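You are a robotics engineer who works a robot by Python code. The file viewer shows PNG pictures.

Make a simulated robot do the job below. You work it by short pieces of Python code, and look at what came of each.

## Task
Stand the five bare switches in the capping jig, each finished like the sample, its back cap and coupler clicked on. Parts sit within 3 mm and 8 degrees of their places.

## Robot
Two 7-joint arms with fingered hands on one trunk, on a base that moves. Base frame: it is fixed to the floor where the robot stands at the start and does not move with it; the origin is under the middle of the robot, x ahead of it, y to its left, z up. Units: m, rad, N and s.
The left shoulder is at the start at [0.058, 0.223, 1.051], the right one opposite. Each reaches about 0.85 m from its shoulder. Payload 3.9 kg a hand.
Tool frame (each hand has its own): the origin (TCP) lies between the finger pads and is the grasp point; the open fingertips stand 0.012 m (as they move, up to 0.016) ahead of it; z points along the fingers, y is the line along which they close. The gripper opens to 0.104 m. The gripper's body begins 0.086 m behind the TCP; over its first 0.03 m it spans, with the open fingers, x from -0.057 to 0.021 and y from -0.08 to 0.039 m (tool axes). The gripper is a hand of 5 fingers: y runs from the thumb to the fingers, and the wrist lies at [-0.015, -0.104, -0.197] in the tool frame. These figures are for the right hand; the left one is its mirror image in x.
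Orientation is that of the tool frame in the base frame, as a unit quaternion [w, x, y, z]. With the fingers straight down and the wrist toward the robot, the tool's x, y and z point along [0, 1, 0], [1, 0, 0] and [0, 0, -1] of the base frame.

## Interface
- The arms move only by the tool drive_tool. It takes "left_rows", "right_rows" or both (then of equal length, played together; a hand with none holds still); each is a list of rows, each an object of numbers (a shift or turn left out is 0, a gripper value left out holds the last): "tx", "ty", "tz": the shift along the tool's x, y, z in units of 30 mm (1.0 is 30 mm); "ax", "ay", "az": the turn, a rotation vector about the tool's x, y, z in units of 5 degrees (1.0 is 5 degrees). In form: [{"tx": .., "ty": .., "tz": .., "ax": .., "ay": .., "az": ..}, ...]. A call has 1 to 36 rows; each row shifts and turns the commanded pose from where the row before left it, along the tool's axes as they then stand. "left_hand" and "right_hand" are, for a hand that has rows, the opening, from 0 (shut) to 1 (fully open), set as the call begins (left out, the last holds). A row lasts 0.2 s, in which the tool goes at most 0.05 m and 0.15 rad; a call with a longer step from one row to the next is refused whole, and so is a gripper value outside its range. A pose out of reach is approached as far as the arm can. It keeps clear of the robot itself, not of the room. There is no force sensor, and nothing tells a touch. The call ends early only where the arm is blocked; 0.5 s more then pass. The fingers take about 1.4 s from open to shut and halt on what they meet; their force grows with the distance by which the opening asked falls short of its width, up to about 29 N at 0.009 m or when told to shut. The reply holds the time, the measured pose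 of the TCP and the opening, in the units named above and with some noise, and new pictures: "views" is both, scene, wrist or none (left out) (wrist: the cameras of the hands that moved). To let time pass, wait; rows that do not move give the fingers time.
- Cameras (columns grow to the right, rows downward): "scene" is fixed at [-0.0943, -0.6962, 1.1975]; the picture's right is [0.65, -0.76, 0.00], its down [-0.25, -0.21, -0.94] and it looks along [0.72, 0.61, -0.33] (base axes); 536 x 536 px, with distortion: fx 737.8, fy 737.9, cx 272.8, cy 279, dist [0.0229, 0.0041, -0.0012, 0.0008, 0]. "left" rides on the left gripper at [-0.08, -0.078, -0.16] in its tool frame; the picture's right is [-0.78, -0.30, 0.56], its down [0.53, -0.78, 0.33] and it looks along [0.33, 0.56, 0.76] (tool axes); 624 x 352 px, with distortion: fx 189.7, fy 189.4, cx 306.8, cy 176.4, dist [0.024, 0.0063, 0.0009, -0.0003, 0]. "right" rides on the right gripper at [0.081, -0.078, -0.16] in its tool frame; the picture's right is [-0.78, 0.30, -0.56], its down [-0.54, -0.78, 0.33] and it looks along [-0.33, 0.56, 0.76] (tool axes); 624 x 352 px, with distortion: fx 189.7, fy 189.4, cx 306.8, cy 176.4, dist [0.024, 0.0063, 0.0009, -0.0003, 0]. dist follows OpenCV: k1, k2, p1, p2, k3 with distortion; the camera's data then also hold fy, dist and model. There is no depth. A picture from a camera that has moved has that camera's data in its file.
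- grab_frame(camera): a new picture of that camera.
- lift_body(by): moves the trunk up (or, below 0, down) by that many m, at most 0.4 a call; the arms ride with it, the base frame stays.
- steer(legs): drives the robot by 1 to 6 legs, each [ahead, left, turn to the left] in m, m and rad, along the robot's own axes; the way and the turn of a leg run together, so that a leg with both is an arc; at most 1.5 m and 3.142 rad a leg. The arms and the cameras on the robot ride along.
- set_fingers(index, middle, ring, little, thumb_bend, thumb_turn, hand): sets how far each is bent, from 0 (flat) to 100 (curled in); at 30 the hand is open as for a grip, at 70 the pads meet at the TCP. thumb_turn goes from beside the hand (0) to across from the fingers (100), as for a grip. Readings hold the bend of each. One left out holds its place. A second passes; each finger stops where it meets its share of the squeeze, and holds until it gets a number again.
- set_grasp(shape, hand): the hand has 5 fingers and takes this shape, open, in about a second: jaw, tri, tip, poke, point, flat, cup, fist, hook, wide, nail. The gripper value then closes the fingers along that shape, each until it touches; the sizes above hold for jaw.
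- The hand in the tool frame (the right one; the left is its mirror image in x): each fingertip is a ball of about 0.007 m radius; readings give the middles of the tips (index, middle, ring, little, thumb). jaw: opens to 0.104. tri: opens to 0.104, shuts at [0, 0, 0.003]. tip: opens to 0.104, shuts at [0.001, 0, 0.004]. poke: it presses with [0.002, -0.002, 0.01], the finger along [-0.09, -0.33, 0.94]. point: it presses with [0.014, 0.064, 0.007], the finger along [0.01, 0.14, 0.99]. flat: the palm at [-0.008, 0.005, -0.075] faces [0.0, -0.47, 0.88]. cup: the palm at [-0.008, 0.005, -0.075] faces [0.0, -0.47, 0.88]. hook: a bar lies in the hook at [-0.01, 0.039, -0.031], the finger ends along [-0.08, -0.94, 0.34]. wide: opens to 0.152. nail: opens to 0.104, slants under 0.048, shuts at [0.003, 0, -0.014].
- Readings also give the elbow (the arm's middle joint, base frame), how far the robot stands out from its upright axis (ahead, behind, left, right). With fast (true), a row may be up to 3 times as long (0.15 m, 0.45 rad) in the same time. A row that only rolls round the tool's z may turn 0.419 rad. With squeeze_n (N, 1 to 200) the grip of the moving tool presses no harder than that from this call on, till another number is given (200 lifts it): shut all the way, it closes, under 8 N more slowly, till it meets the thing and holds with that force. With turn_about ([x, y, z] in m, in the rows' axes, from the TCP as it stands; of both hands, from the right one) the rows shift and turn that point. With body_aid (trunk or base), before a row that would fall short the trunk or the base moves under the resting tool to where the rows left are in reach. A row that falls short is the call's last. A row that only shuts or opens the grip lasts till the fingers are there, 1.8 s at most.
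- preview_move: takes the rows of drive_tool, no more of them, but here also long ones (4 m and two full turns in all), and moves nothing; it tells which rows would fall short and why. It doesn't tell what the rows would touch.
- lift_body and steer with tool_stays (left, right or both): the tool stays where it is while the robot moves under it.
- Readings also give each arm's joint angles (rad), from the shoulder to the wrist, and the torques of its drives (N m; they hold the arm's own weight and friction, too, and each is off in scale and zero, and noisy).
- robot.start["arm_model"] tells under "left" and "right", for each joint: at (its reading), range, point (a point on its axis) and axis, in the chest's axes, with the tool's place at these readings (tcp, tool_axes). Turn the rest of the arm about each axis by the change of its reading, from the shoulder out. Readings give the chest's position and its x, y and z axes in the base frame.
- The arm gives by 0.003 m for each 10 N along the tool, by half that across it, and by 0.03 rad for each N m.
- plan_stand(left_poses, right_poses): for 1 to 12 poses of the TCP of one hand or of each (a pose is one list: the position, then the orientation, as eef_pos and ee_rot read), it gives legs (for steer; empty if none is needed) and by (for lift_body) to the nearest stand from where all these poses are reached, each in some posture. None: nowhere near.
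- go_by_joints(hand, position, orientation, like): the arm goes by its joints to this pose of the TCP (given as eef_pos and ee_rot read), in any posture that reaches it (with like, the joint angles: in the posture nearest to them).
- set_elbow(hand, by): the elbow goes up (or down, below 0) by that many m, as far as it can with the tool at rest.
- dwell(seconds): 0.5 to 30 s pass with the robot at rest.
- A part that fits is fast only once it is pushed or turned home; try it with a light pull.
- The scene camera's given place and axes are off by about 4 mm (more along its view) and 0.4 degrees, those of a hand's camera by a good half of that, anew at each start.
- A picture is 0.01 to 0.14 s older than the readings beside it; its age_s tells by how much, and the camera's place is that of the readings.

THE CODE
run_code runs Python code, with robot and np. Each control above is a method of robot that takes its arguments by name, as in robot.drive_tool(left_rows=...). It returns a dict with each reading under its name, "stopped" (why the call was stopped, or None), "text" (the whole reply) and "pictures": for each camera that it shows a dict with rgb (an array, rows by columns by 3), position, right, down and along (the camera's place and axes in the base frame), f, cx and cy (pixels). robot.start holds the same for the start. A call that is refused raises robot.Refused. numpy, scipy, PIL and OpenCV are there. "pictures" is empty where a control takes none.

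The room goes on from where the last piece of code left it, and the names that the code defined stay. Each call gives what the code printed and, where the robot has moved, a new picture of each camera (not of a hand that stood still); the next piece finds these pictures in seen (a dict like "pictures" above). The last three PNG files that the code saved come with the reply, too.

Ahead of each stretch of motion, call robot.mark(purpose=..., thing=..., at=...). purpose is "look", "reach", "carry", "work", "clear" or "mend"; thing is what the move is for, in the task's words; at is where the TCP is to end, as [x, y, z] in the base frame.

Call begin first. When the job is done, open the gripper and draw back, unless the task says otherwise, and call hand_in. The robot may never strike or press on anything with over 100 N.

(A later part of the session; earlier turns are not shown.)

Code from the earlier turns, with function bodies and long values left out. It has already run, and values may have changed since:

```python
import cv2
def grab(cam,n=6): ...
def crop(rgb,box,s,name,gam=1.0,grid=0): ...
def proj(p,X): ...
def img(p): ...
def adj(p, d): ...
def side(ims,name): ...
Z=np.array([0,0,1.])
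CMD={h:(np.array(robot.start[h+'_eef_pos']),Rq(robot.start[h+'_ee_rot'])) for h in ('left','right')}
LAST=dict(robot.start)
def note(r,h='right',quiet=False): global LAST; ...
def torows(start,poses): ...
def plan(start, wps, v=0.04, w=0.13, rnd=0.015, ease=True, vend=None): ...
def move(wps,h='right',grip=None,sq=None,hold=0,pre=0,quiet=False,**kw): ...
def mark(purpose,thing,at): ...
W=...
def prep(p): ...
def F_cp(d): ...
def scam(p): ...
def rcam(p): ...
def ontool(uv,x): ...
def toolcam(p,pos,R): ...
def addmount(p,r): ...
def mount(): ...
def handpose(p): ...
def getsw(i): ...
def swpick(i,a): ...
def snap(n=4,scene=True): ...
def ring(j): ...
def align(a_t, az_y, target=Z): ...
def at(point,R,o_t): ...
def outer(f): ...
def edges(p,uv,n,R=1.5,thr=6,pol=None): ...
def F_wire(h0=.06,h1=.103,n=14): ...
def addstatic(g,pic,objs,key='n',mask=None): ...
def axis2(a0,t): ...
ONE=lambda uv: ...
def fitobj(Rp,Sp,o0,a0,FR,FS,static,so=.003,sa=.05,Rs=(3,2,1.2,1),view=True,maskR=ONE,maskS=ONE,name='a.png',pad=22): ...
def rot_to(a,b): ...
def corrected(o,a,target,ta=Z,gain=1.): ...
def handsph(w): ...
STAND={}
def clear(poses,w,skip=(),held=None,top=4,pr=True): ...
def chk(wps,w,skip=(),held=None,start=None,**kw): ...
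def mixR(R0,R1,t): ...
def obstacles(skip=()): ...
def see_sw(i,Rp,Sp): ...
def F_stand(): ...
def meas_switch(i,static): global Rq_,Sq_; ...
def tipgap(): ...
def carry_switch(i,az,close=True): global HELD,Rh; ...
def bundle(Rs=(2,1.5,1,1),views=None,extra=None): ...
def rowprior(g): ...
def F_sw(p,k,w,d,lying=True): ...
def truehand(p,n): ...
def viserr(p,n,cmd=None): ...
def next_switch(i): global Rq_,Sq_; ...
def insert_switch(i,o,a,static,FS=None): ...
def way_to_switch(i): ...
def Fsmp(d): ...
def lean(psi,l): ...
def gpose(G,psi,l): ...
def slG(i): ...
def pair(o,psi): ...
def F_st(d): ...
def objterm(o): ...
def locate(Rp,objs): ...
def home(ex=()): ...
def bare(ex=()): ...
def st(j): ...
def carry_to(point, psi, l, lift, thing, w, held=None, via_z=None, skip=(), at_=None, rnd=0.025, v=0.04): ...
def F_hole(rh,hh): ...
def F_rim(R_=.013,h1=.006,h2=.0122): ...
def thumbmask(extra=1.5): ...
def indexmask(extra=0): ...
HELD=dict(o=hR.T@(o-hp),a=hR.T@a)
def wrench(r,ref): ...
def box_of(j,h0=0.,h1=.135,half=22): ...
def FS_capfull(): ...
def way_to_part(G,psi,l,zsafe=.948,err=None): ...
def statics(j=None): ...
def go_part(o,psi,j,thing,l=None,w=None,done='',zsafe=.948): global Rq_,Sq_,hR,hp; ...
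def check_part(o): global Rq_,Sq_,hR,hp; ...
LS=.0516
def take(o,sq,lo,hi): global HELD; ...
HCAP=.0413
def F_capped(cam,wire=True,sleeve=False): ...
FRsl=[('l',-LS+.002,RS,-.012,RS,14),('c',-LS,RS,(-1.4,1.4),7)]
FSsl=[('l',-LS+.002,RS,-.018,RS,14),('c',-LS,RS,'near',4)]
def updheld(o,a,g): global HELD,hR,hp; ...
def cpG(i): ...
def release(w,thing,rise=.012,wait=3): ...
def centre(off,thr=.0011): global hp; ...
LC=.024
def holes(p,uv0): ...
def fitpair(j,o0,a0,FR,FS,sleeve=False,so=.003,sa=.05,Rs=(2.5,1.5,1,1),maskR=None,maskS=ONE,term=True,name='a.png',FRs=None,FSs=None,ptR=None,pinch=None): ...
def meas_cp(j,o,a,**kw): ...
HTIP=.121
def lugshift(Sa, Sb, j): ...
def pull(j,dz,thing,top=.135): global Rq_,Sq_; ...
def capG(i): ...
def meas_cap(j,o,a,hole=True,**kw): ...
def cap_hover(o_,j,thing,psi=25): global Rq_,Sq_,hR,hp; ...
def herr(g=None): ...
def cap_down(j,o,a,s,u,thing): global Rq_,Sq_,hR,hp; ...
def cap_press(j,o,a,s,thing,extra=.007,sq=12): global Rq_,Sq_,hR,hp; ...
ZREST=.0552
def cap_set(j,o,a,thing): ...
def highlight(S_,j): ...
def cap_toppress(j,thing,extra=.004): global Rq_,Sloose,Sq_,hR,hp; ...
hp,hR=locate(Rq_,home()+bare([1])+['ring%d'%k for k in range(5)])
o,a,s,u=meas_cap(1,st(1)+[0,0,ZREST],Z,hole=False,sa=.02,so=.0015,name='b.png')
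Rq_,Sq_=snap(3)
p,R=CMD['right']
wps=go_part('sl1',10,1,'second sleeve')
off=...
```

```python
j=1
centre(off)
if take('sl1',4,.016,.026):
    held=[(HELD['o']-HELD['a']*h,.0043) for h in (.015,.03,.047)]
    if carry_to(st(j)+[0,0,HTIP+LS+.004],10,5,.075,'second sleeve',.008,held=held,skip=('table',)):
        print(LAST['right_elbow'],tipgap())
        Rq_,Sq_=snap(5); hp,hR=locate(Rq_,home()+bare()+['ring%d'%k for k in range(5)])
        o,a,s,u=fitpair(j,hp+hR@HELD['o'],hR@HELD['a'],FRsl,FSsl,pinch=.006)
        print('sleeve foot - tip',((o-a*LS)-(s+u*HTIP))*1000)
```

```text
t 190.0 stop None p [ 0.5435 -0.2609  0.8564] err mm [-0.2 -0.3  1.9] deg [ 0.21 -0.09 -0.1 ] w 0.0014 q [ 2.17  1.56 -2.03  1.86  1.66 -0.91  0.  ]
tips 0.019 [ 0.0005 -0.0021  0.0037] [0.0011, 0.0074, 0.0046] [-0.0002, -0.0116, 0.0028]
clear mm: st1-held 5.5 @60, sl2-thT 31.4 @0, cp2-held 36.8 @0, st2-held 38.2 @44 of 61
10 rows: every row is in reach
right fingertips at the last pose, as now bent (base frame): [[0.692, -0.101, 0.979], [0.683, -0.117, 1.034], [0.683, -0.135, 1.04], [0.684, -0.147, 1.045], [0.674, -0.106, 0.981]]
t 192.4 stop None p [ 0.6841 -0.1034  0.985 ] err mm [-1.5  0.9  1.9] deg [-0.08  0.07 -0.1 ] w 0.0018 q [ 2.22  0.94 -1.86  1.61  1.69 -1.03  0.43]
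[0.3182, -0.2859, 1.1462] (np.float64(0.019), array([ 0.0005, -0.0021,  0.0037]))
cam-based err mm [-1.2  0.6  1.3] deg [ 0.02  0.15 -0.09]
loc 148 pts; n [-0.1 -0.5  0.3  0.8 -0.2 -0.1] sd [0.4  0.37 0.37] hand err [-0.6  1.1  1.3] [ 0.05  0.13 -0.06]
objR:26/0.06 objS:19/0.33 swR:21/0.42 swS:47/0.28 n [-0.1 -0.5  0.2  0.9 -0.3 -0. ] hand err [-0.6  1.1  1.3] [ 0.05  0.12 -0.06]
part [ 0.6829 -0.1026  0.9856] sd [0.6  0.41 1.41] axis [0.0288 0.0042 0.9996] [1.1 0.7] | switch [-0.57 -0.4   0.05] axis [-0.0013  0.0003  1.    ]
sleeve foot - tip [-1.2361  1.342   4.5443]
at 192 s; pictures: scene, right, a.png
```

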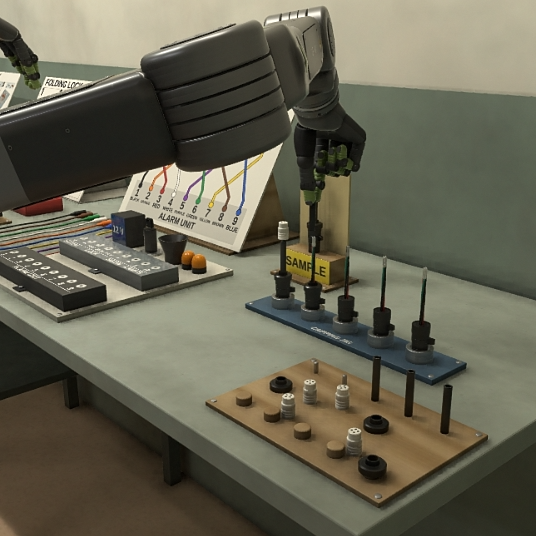

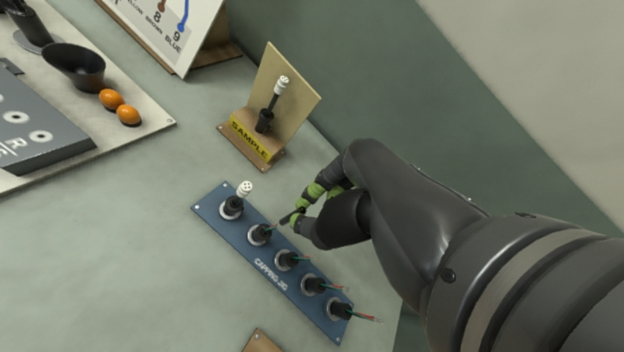

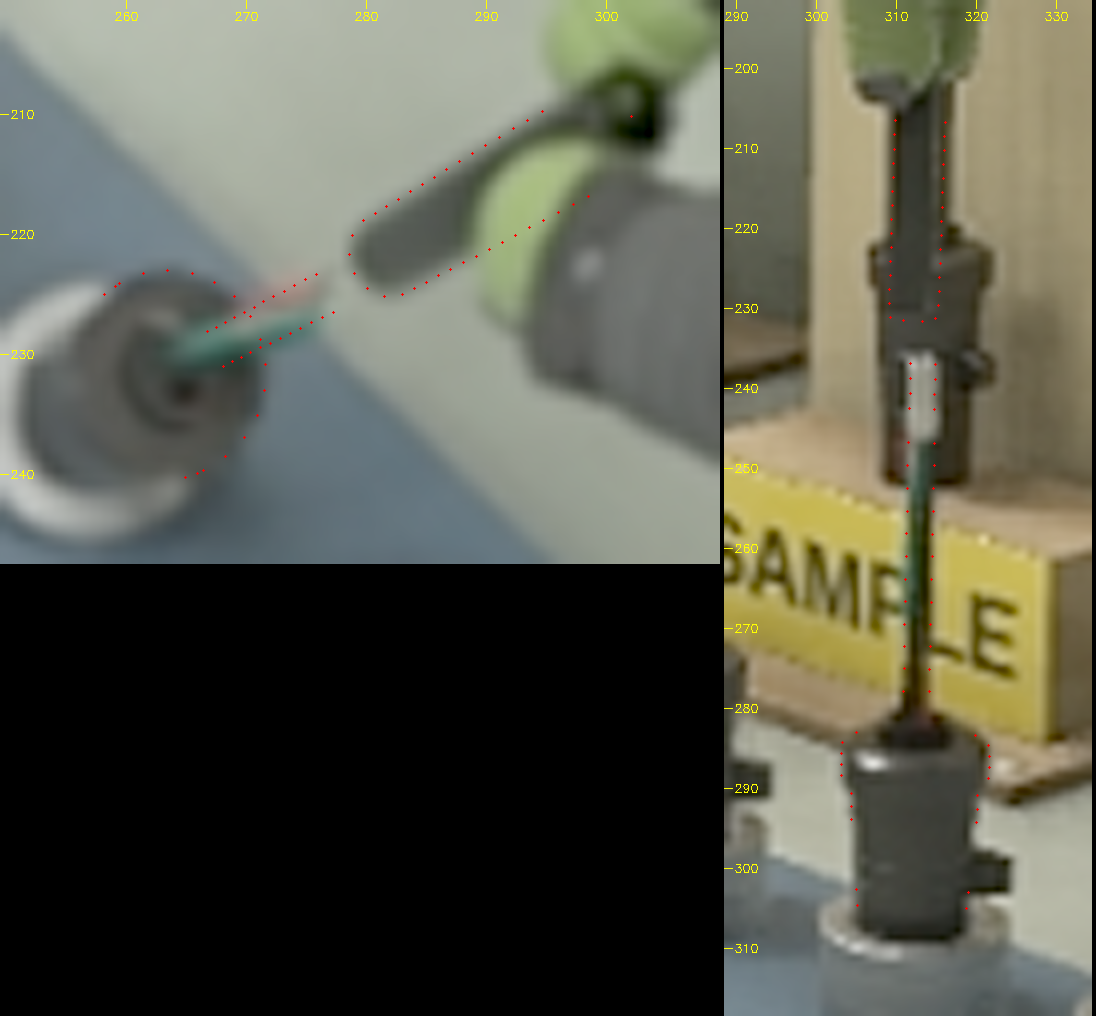

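```python
W['st%d'%j]=s[:2].copy(); updheld(o,a,fitpair.g)
pc,Rc_=corrected(o-a*LS,a,s+u*HTIP+[0,0,.002])
mark('carry','second sleeve',pc-[0,0,.076])
move([(pc,Rc_)],v=.004)
def meas_sl(j,**kw):
    global Rq_,Sq_,hp,hR
    Rq_,Sq_=snap(5); hp,hR=locate(Rq_,home()+bare()+['ring%d'%k for k in range(5)])
    o,a,s,u=fitpair(j,hp+hR@HELD['o'],hR@HELD['a'],FRsl,FSsl,pinch=.006,**kw)
    print('sleeve foot - tip',((o-a*LS)-(s+u*HTIP))*1000); return o,a,s,u
o,a,s,u=meas_sl(j,so=.0015,sa=.02)
```

```text
in hand {'o': array([ 0.0011, -0.0019, -0.0011]), 'a': array([ 0.0908,  0.0292, -0.9954])}
t 193.1 stop None p [ 0.6857 -0.1046  0.9815] err mm [0.3 1.3 0.8] deg [-0.   -0.05 -0.09] w 0.0018 q [ 2.22  0.95 -1.89  1.64  1.67 -0.98  0.44]
cam-based err mm [-0.9  0.9  0.1] deg [-0.18  0.02 -0.12]
loc 155 pts; n [-0.1 -1.2  0.4  1.4 -0.3  0.1] sd [0.4  0.36 0.37] hand err [0.3 1.9 0.3] [-0.13 -0.03 -0.07]
objR:26/0.08 objS:19/0.30 swR:22/0.27 swS:47/0.27 n [-0.2 -1.1  0.3  1.7 -0.1 -0.1] hand err [0.2 2.  0.3] [-0.14 -0.04 -0.06]
part [ 0.6831 -0.103   0.9828] sd [0.43 0.33 0.97] axis [-0.0002  0.0048  1.    ] [0.73 0.52] | switch [-0.4  -0.31  0.04] axis [-0.0012  0.0003  1.    ]
sleeve foot - tip [0.8693 1.2297 1.727 ]
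at 193 s; pictures: scene, right, a.png
```

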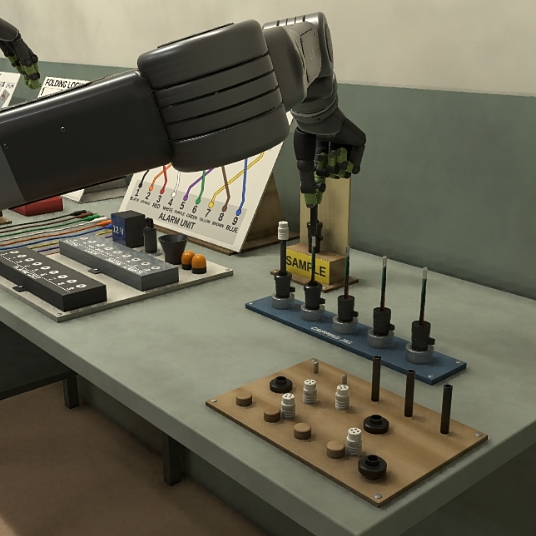

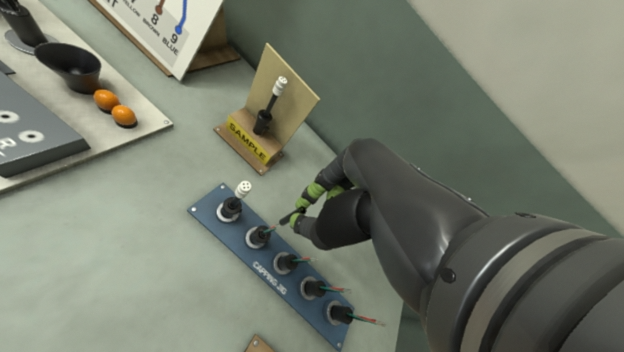

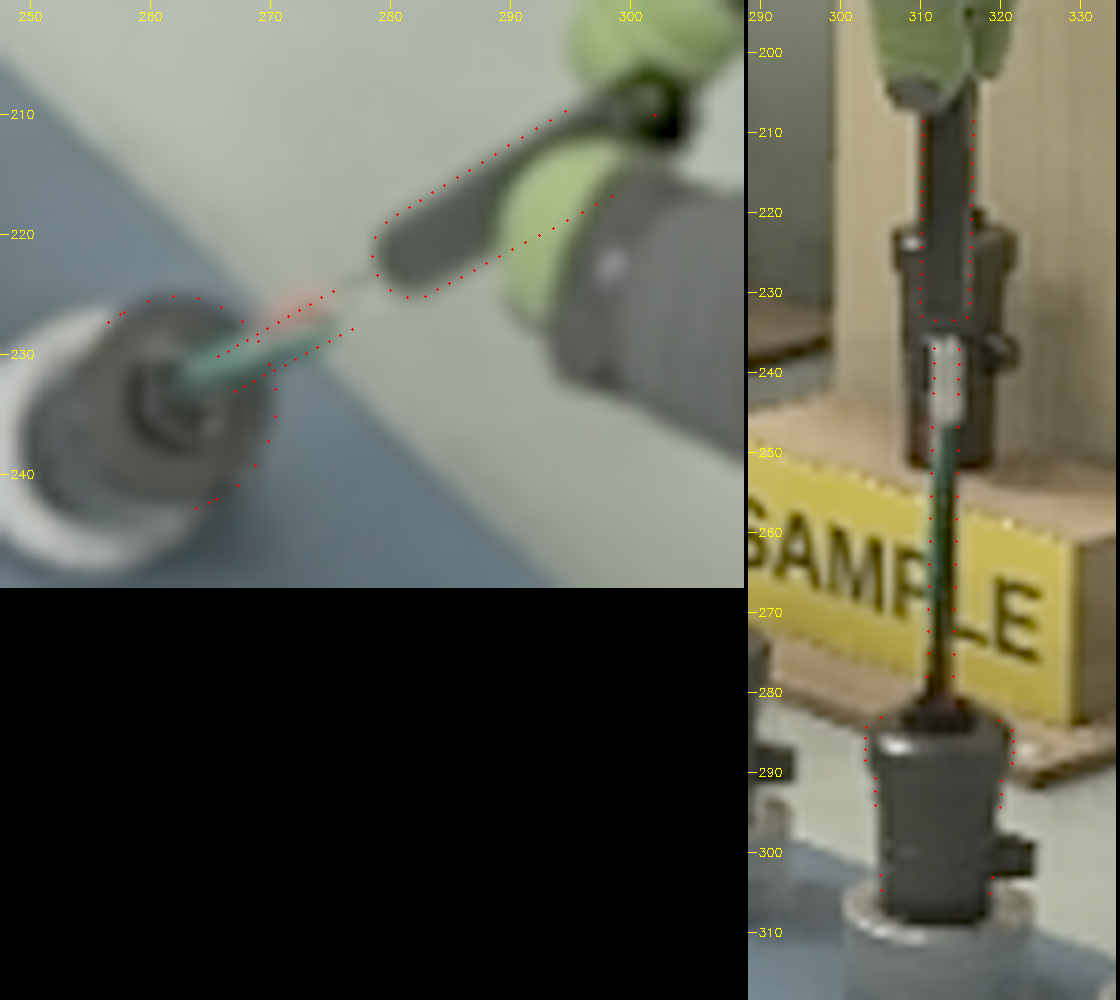

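```python
print(FRsl,FSsl)
Rm=prep(grab('right',12))
im=Rm['rgb'].astype(float)
x0,y0,x1,y1=255,208,300,243
c=im[y0:y1,x0:x1]; c=np.clip((c-90)/(190-90),0,1)*255
c=cv2.resize(c.astype(np.uint8),None,fx=24,fy=24,interpolation=cv2.INTER_CUBIC)
cam=adj(Rq_,W['R']+fitpair.g.x['n'])
def dot(c,p,col,r=3):
    q=proj(cam,p); cv2.circle(c,(int((q[0]-x0+.5)*24),int((q[1]-y0+.5)*24)),r,col,-1)
for h in np.arange(.056,.1211,.005): dot(c,s+u*h,(0,0,255))
for h in np.arange(0,.0517,.0043): dot(c,o-a*h,(255,0,0))
for h in np.arange(.055,.12,.005): dot(c,o-a*h,(255,160,0),2)
from PIL import Image
Image.fromarray(c).save('b.png')
```

```text
[('l', -0.0496, 0.0042, -0.012, 0.0042, 14), ('c', -0.0516, 0.0042, (-1.4, 1.4), 7)] [('l', -0.0496, 0.0042, -0.018, 0.0042, 14), ('c', -0.0516, 0.0042, 'near', 4)]
at 193 s; pictures: b.png
```

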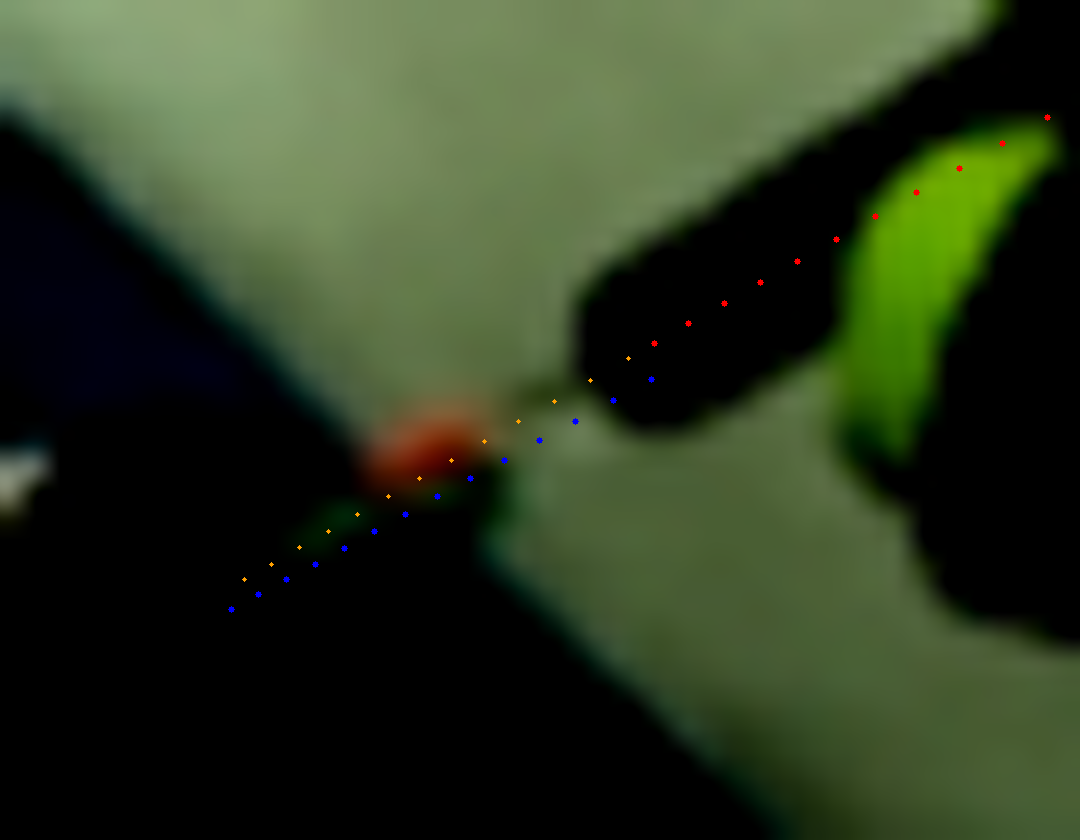

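```python
c=im[y0:y1,x0:x1]; print(c.min(),c.max()); c=np.clip((c-25)/(160-25),0,1)*255
c=cv2.resize(c.astype(np.uint8),None,fx=24,fy=24,interpolation=cv2.INTER_CUBIC)
for h in np.arange(.056,.1211,.005): dot(c,s+u*h,(0,0,255))
for h in np.arange(0,.0517,.0043): dot(c,o-a*h,(255,0,0))
for h in np.arange(.055,.12,.005): dot(c,o-a*h,(255,160,0),2)
Image.fromarray(c).save('b.png')
```

```text
15.0 156.0
at 193 s; pictures: b.png
```

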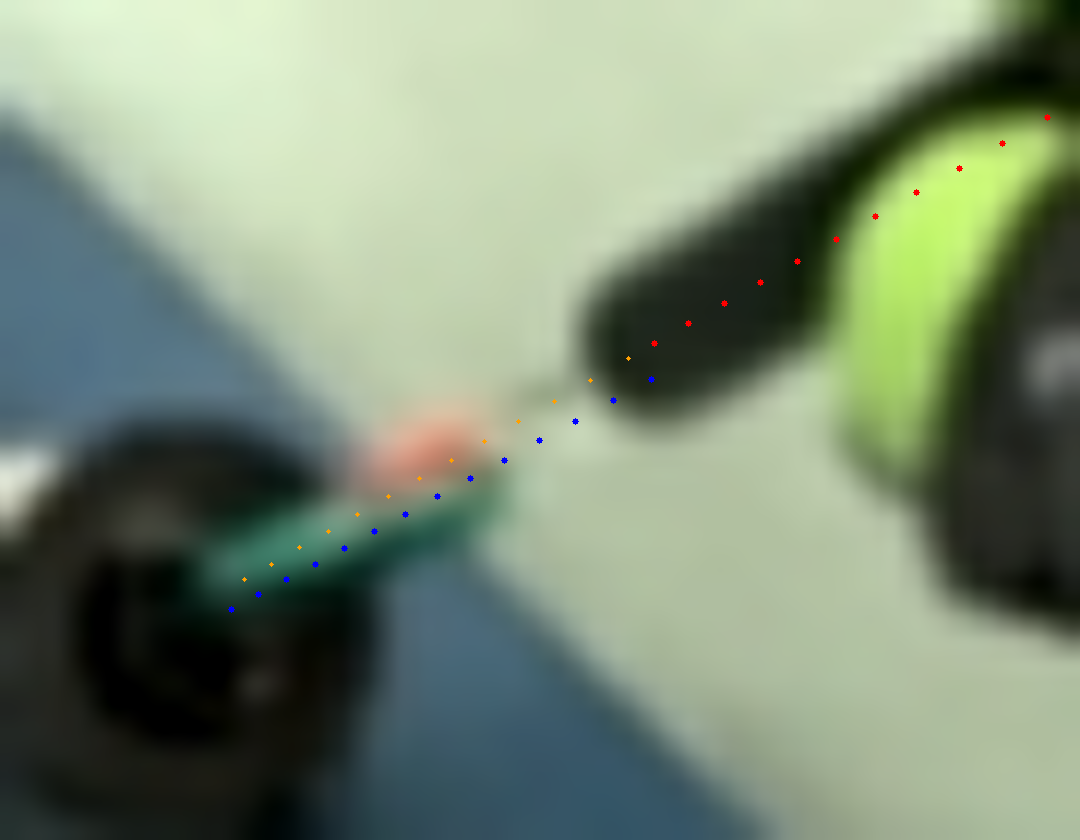

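```python
W['st1']=np.array([.6829,-.1041]); updheld(o,a,fitpair.g)
p,R=CMD['right']; d=np.array([-.0005,-.0008,0])
move([(p+d-[0,0,.0005],R),(p+d-[0,0,.014],R)],v=.004,rnd=.0005)
o,a,s,u=meas_sl(j,so=.0015,sa=.02,term=False); print(tipgap())
```

```text
in hand {'o': array([ 0.0015, -0.0023, -0.0018]), 'a': array([ 0.0918,  0.0321, -0.9953])}
t 194.7 stop None p [ 0.6848 -0.1066  0.968 ] err mm [-0.1  0.1  1.3] deg [-0.   -0.05 -0.09] w 0.0021 q [ 2.2   0.97 -1.9   1.66  1.64 -0.96  0.44]
cam-based err mm [0.5 0.3 1. ] deg [-0.16 -0.07 -0.19]
loc 152 pts; n [-0.5  0.2  0.2  0.  -1.2 -0.9] sd [0.39 0.35 0.36] hand err [0.2 0.6 0.4] [-0.14 -0.02 -0.13]
objR:25/0.08 objS:26/0.44 swR:29/0.31 swS:38/0.23 n [-0.5  0.1  0.1 -0.1 -1.3 -1.1] hand err [0.2 0.7 0.5] [-0.15 -0.01 -0.12]
part [ 0.6821 -0.1045  0.9702] sd [0.45 0.34 0.45] axis [0.0117 0.0027 0.9999] [0.69 0.49] | switch [-0.63 -0.38  0.06] axis [-0.0014 -0.0011  1.    ]
sleeve foot - tip [ -0.5911  -0.0095 -10.8734]
(np.float64(0.0191), array([ 0.0011, -0.0022,  0.0039]))
at 195 s; pictures: scene, right, a.png
```

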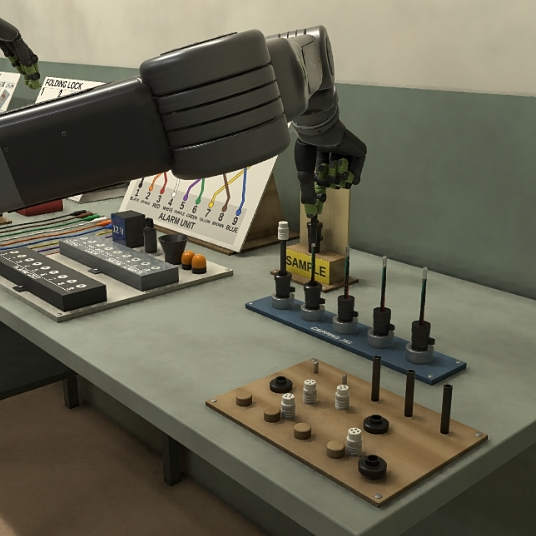

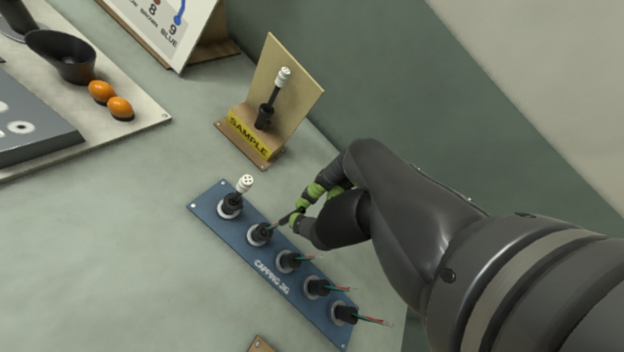

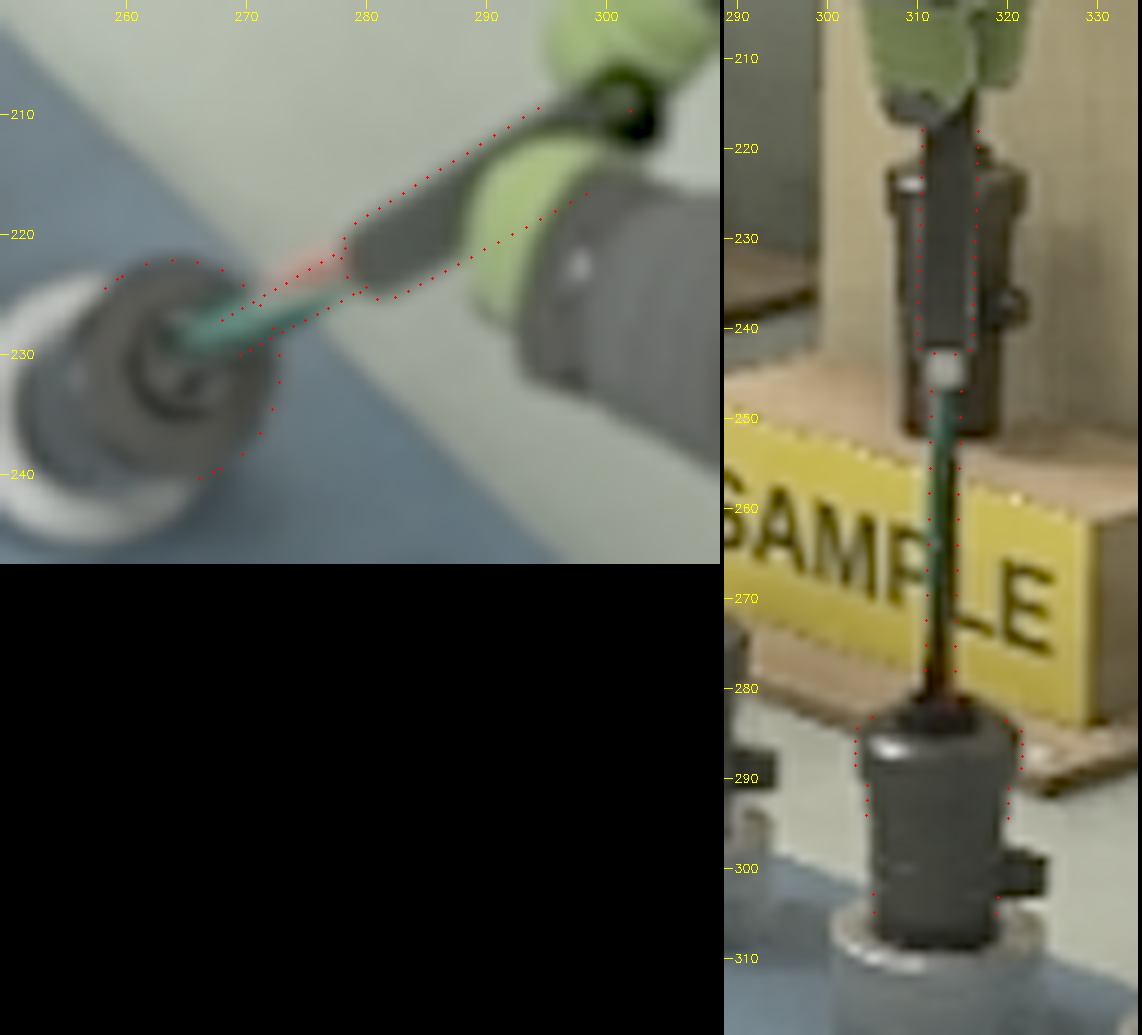

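```python
def sl_down(j,o):
    global Rq_,Sq_,hp,hR
    p,R=CMD['right']; dz=o[2]-(st(j)[2]+.099); pe=p-[0,0,dz]; mark('carry',NAME[j]+' sleeve',pe)
    poses=plan(CMD['right'],[(pe+[0,0,.012],R)],v=.012,ease=False)+plan((pe+[0,0,.012],R),[(pe,R)],v=.004)
    r=robot.drive_tool(right_rows=torows(CMD['right'],poses)); CMD['right']=poses[-1]; note(r,'right',False)
    Rq_,Sq_=snap(4); hp,hR=locate(Rq_,home()+bare([j])+['ring%d'%k for k in range(5) if k>=j-1])
    print('sleeve top above key end by hand pose',((hp+hR@HELD['o'])-st(j))*1000,tipgap())
    side([crop(Rq_['rgb'],(255,185,330,250),10,None,.55,10),crop(Sq_['rgb'],box_of(j,0,.135,17),10,None,.55,10)],'a.png')
NAME=['first','second','third','fourth','fifth']
updheld(o,a,fitpair.g)
sl_down(j,o)
```

```text
in hand {'o': array([ 0.0023, -0.0026, -0.0029]), 'a': array([ 0.0876,  0.0428, -0.9952])}
t 197.0 stop None p [ 0.6834 -0.1067  0.906 ] err mm [-1.5 -0.   2.1] deg [-0.   -0.05 -0.09] w 0.0022 q [ 2.1   0.99 -1.94  1.7   1.53 -0.83  0.51]
cam-based err mm [-1.5  1.3  1.8] deg [-0.06  0.   -0.09]
loc 127 pts; n [ 0.3 -0.4  0.8  0.4 -0.1 -0.4] sd [0.34 0.28 0.28] hand err [-0.6  1.2  1.5] [-0.06 -0.01 -0.07]
sleeve top above key end by hand pose [-1.5809  0.1373 99.94  ] (np.float64(0.0191), array([ 0.0011, -0.0022,  0.0039]))
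at 197 s; pictures: scene, right, a.png
```

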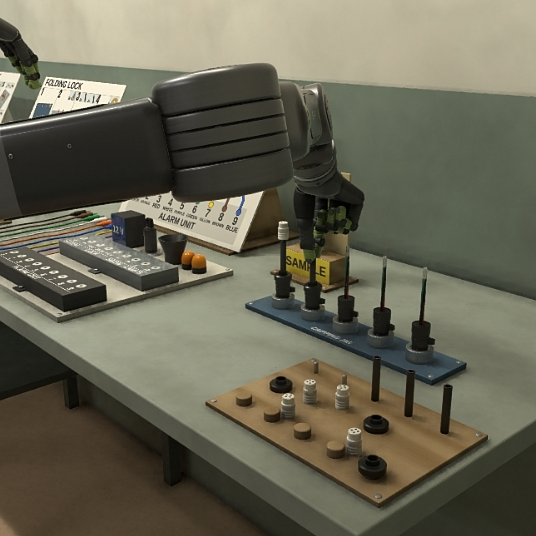

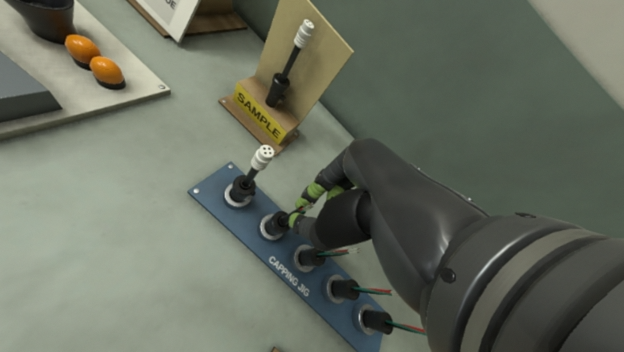

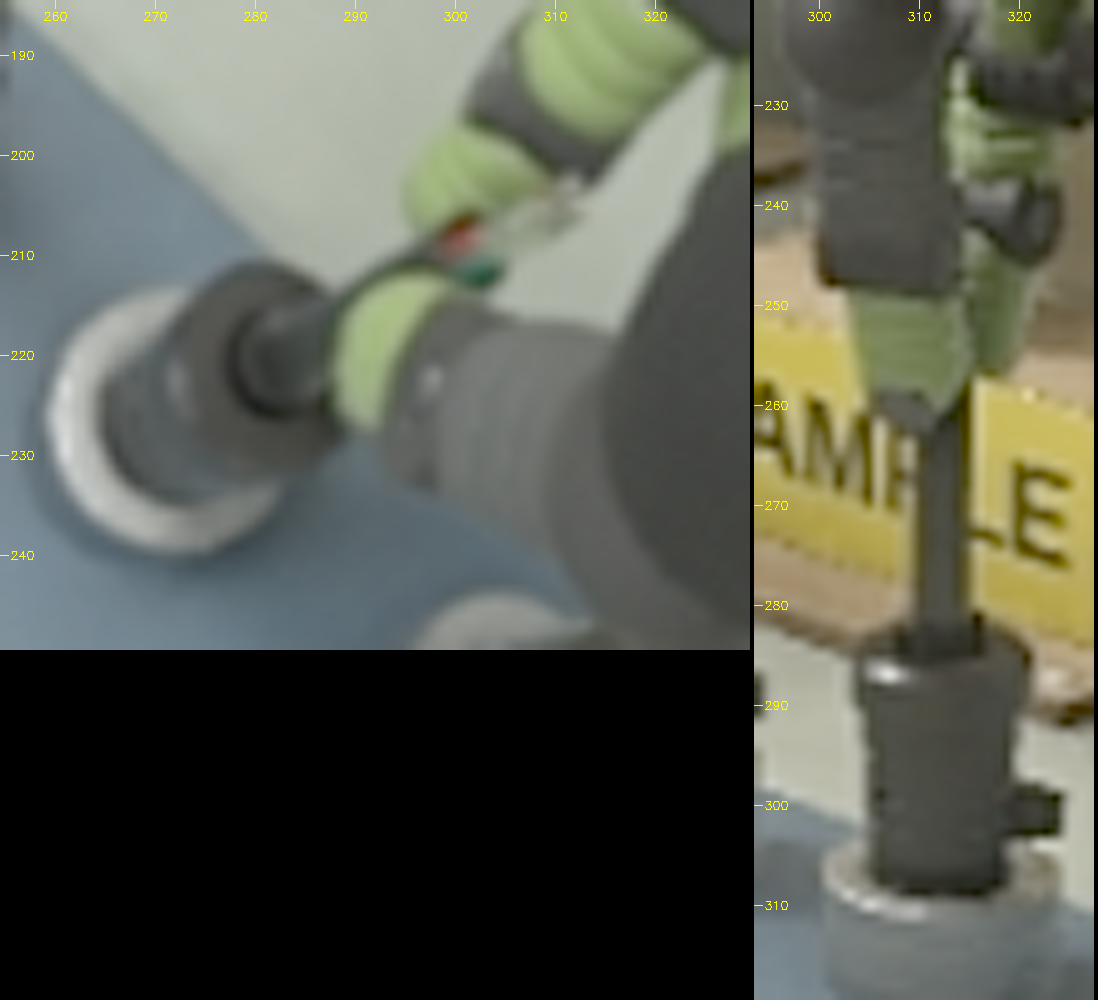

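```python
STAND[1]='sl'
release(.025,'second sleeve')
wps=go_part('cp1',40,1,'second coupler')
if wps:
    move(wps,rnd=.015); off=check_part('cp1')
    crop(Sq_['rgb'],(265,215,345,325),9,'b.png',.55,10)
```

```text
clear mm: st1-thT 6.3 @0, post-thT 9.8 @72, cp0-ixT 13.0 @72, cap1-ixD 26.7 @72 of 73
11 rows: every row is in reach
right fingertips at the last pose, as now bent (base frame): [[0.461, -0.241, 0.825], [0.444, -0.257, 0.876], [0.452, -0.271, 0.887], [0.457, -0.279, 0.895], [0.43, -0.267, 0.826]]
t 202.7 stop None p [ 0.4457 -0.2535  0.8282] err mm [-0.9 -0.2  0.3] deg [ 0.07 -0.01 -0.2 ] w 0.0255 q [ 2.19  1.87 -2.    2.08  1.75 -1.04 -0.7 ]
cam-based err mm [-1.2  0.8  1.2] deg [ 0.17 -0.07 -0.08]
loc 142 pts; n [-0.1 -0.1  0.4 -0.2  0.1  0.4] sd [0.27 0.31 0.21] hand err [-0.9  0.9  0.8] [ 0.18 -0.07 -0.11]
part - pinch (tool mm) [-1.4  0.7  0.7] gap 0.0414 elbow [0.057, -0.3254, 1.0087]
at 203 s; pictures: scene, right, a.png, b.png
```

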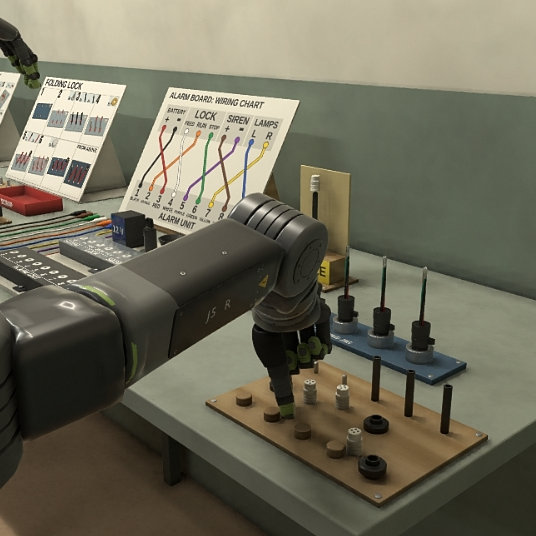

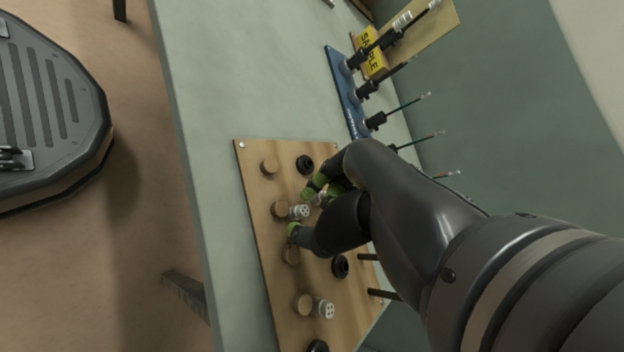

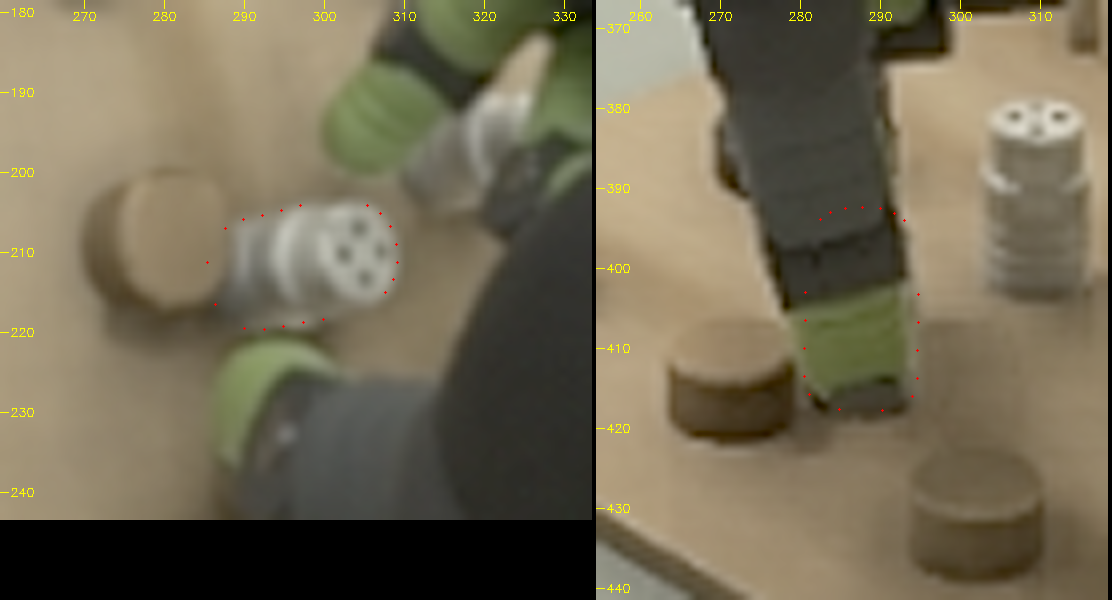

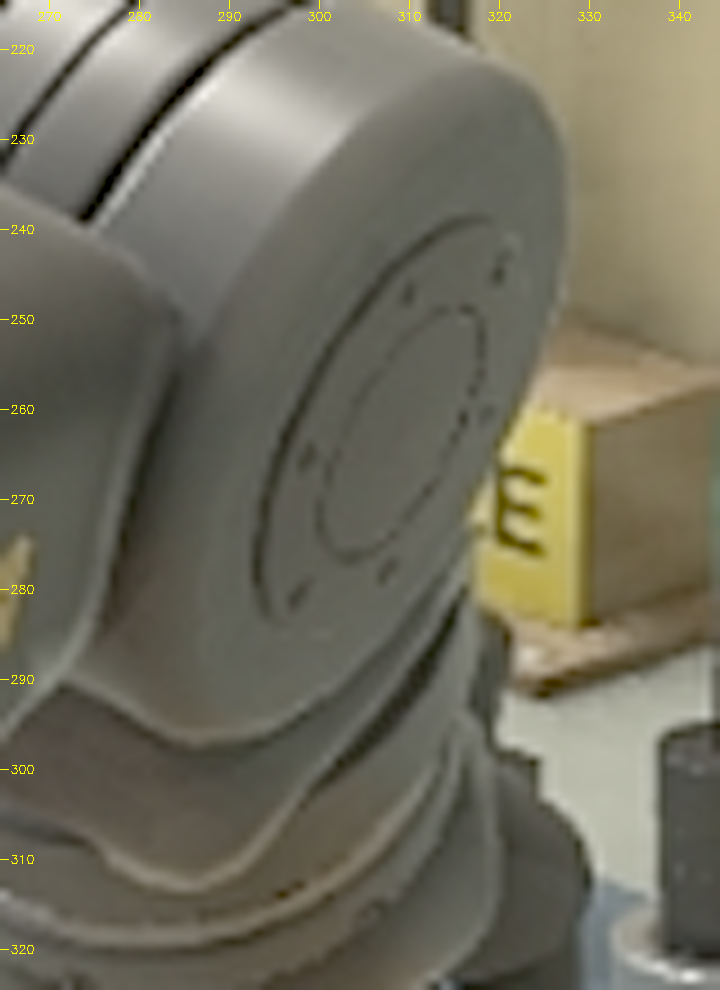

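```python
def cp_hover(j):
    global Rq_,Sq_,hp,hR
    if not carry_to(st(j)+[0,0,HTIP+LC+.005],10,-8,.075,NAME[j]+' coupler',.012,held=[(HELD['o']-HELD['a']*.017,.0075)],skip=('table',)): return None
    print(LAST['right_elbow'],tipgap())
    Rq_,Sq_=snap(5); hp,hR=locate(Rq_,home()+bare([j])+['ring%d'%k for k in range(5) if k>=j-1])
    o,a,s,u=meas_cp(j,hp+hR@HELD['o'],hR@HELD['a'])
    print('coupler foot - tip',((o-a*LC)-(s+u*HTIP))*1000); return o,a,s,u
centre(off)
if take('cp1',7,.019,.029):
    o,a,s,u=cp_hover(1)
```

```text
t 204.7 stop None p [ 0.4473 -0.2541  0.8287] err mm [-0.2  0.3  0.8] deg [ 0.17 -0.06 -0.19] w 0.0114 q [ 2.18  1.87 -2.    2.07  1.75 -1.03 -0.7 ]
tips 0.023399999999999997 [0.0009 0.0001 0.0032] [0.0008, 0.0118, 0.0032] [0.0009, -0.0116, 0.0031]
clear mm: st1-held 5.7 @73, post-held 8.0 @0, cp0-ixT 17.3 @0, cap1-ixT 39.6 @0 of 74
11 rows: every row is in reach
right fingertips at the last pose, as now bent (base frame): [[0.694, -0.101, 0.956], [0.679, -0.105, 1.012], [0.678, -0.121, 1.022], [0.679, -0.131, 1.03], [0.671, -0.105, 0.955]]
t 208.0 stop None p [ 0.6826 -0.1042  0.9577] err mm [-0.2 -0.2  0.3] deg [-0.09  0.03 -0.07] w 0.0113 q [ 2.19  0.91 -1.86  1.74  1.4  -1.1   0.56]
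[0.3284, -0.2819, 1.141] (np.float64(0.023399999999999997), array([0.0009, 0.0001, 0.0032]))
cam-based err mm [-1.1  0.9  1. ] deg [-0.05 -0.05  0.01]
loc 158 pts; n [-0.1 -0.6  0.8  0.9 -0.4 -0.4] sd [0.38 0.33 0.36] hand err [-0.   1.3  0.5] [-0.03 -0.06  0.07]
holes [303.7917 209.2083]
objR:12/0.14 objS:20/0.19 swR:28/0.28 swS:47/0.28 n [-0.  -0.7  0.8  0.8 -0.5 -0.5] hand err [-0.   1.3  0.5] [-0.03 -0.05  0.07]
part [ 0.6828 -0.1029  0.9589] sd [0.33 0.3  0.29] axis [-0.007  -0.0062  1.    ] [0.92 0.98] | switch [-0.43 -0.17  0.08] axis [-0.003   0.0003  1.    ]
coupler foot - tip [0.8794 1.4644 5.3461]
at 208 s; pictures: scene, right, a.png
```

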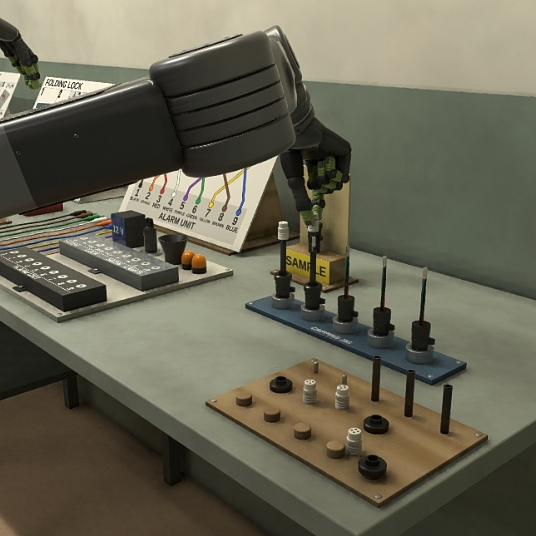

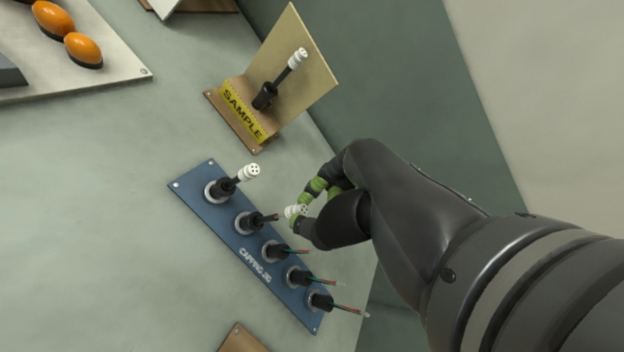

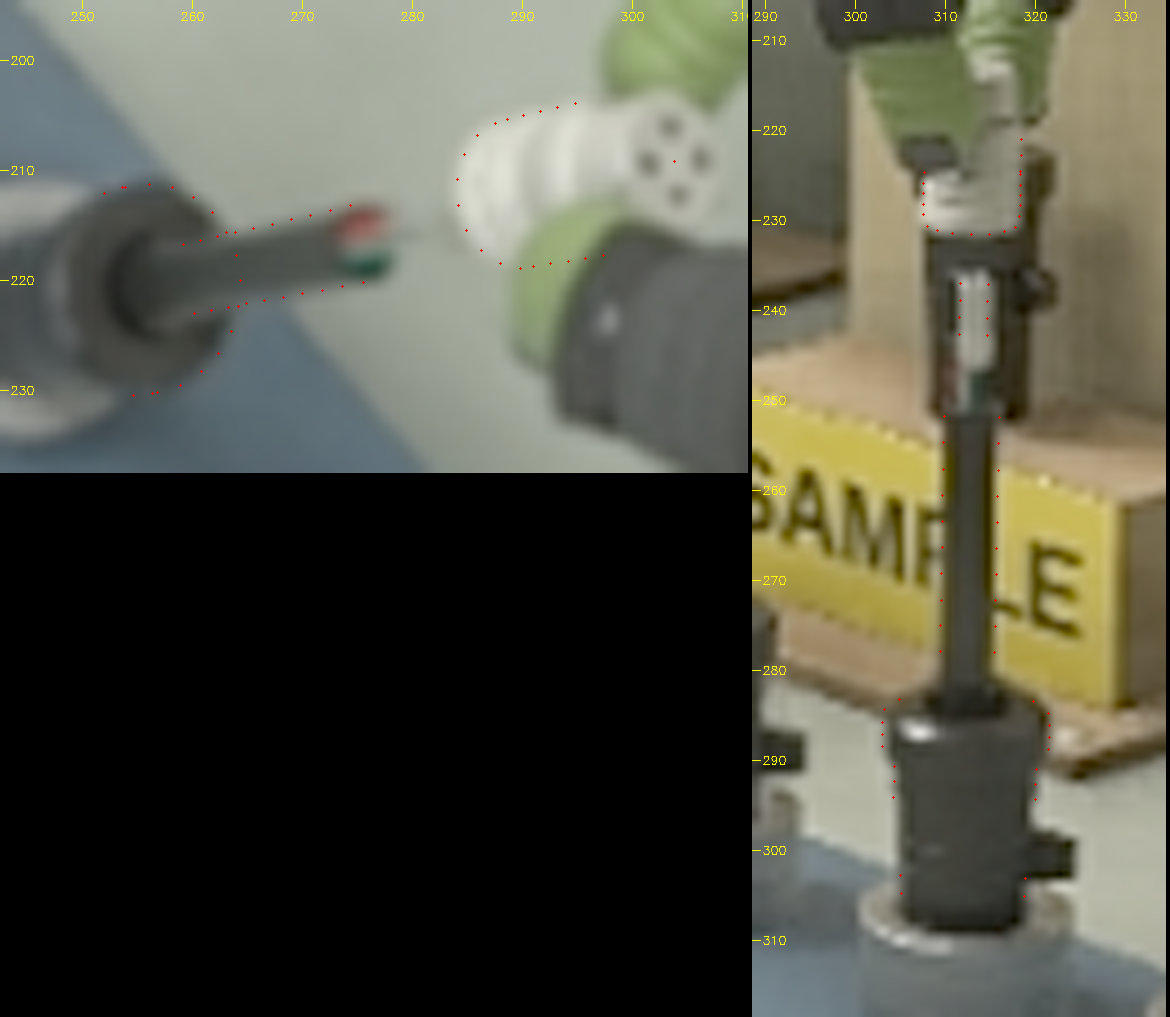

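```python
def cp_on(j,o,a,s,u,bias=(0,0,0)):
    global Rq_,Sq_,hp,hR
    updheld(o,a,fitpair.g)
    pc,Rc_=corrected(o-a*LC,a,s+u*HTIP+bias,gain=.5); mark('carry',NAME[j]+' coupler',pc-[0,0,.0165])
    move([(pc+[0,0,.002],Rc_),(pc-[0,0,.0165],Rc_)],v=.005,rnd=.001)
    return cp_look(j)
def cp_look(j):
    global Rq_,Sq_,hp,hR
    Rq_,Sq_=snap(5); hp,hR=locate(Rq_,home()+bare([j])+['ring%d'%k for k in range(5) if k>=j-1])
    o,a,s,u=meas_cp(j,hp+hR@HELD['o'],hR@HELD['a'],term=False)
    print('coupler top - key end',(o-s)*1000,tipgap()); return o,a,s,u
o,a,s,u=cp_on(1,o,a,s,u,bias=(.0002,-.0002,0))
```

```text
in hand {'o': array([-0.0004,  0.    , -0.0008]), 'a': array([-0.143 , -0.0042, -0.9897])}
t 209.4 stop None p [ 0.6817 -0.1044  0.9382] err mm [-0.5  1.2  2.6] deg [ 0.09 -0.17 -0.07] w 0.0113 q [ 2.15  0.92 -1.87  1.76  1.36 -1.07  0.58]
cam-based err mm [0.4 1.5 2. ] deg [ 0.08 -0.23  0.01]
loc 157 pts; n [-0.2  0.2  0.2 -0.2 -0.3 -0.4] sd [0.37 0.31 0.33] hand err [0.3 1.4 1.6] [ 0.07 -0.21  0.02]
holes [303.7917 209.2083]
objR:12/0.19 objS:19/0.10 swR:30/0.31 swS:38/0.25 n [-0.2  0.1  0.2 -0.4 -0.4 -0.5] hand err [0.3 1.4 1.6] [ 0.07 -0.19  0.02]
part [ 0.6825 -0.1044  0.9381] sd [0.33 0.3  0.29] axis [ 0.0116 -0.016   0.9998] [0.96 0.98] | switch [-0.26 -0.06  0.11] axis [-0.0029  0.001   1.    ]
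coupler top - key end [ -0.1109  -0.2197 129.5848] (np.float64(0.023399999999999997), array([0.0009, 0.0001, 0.0032]))
at 209 s; pictures: scene, right, a.png
```

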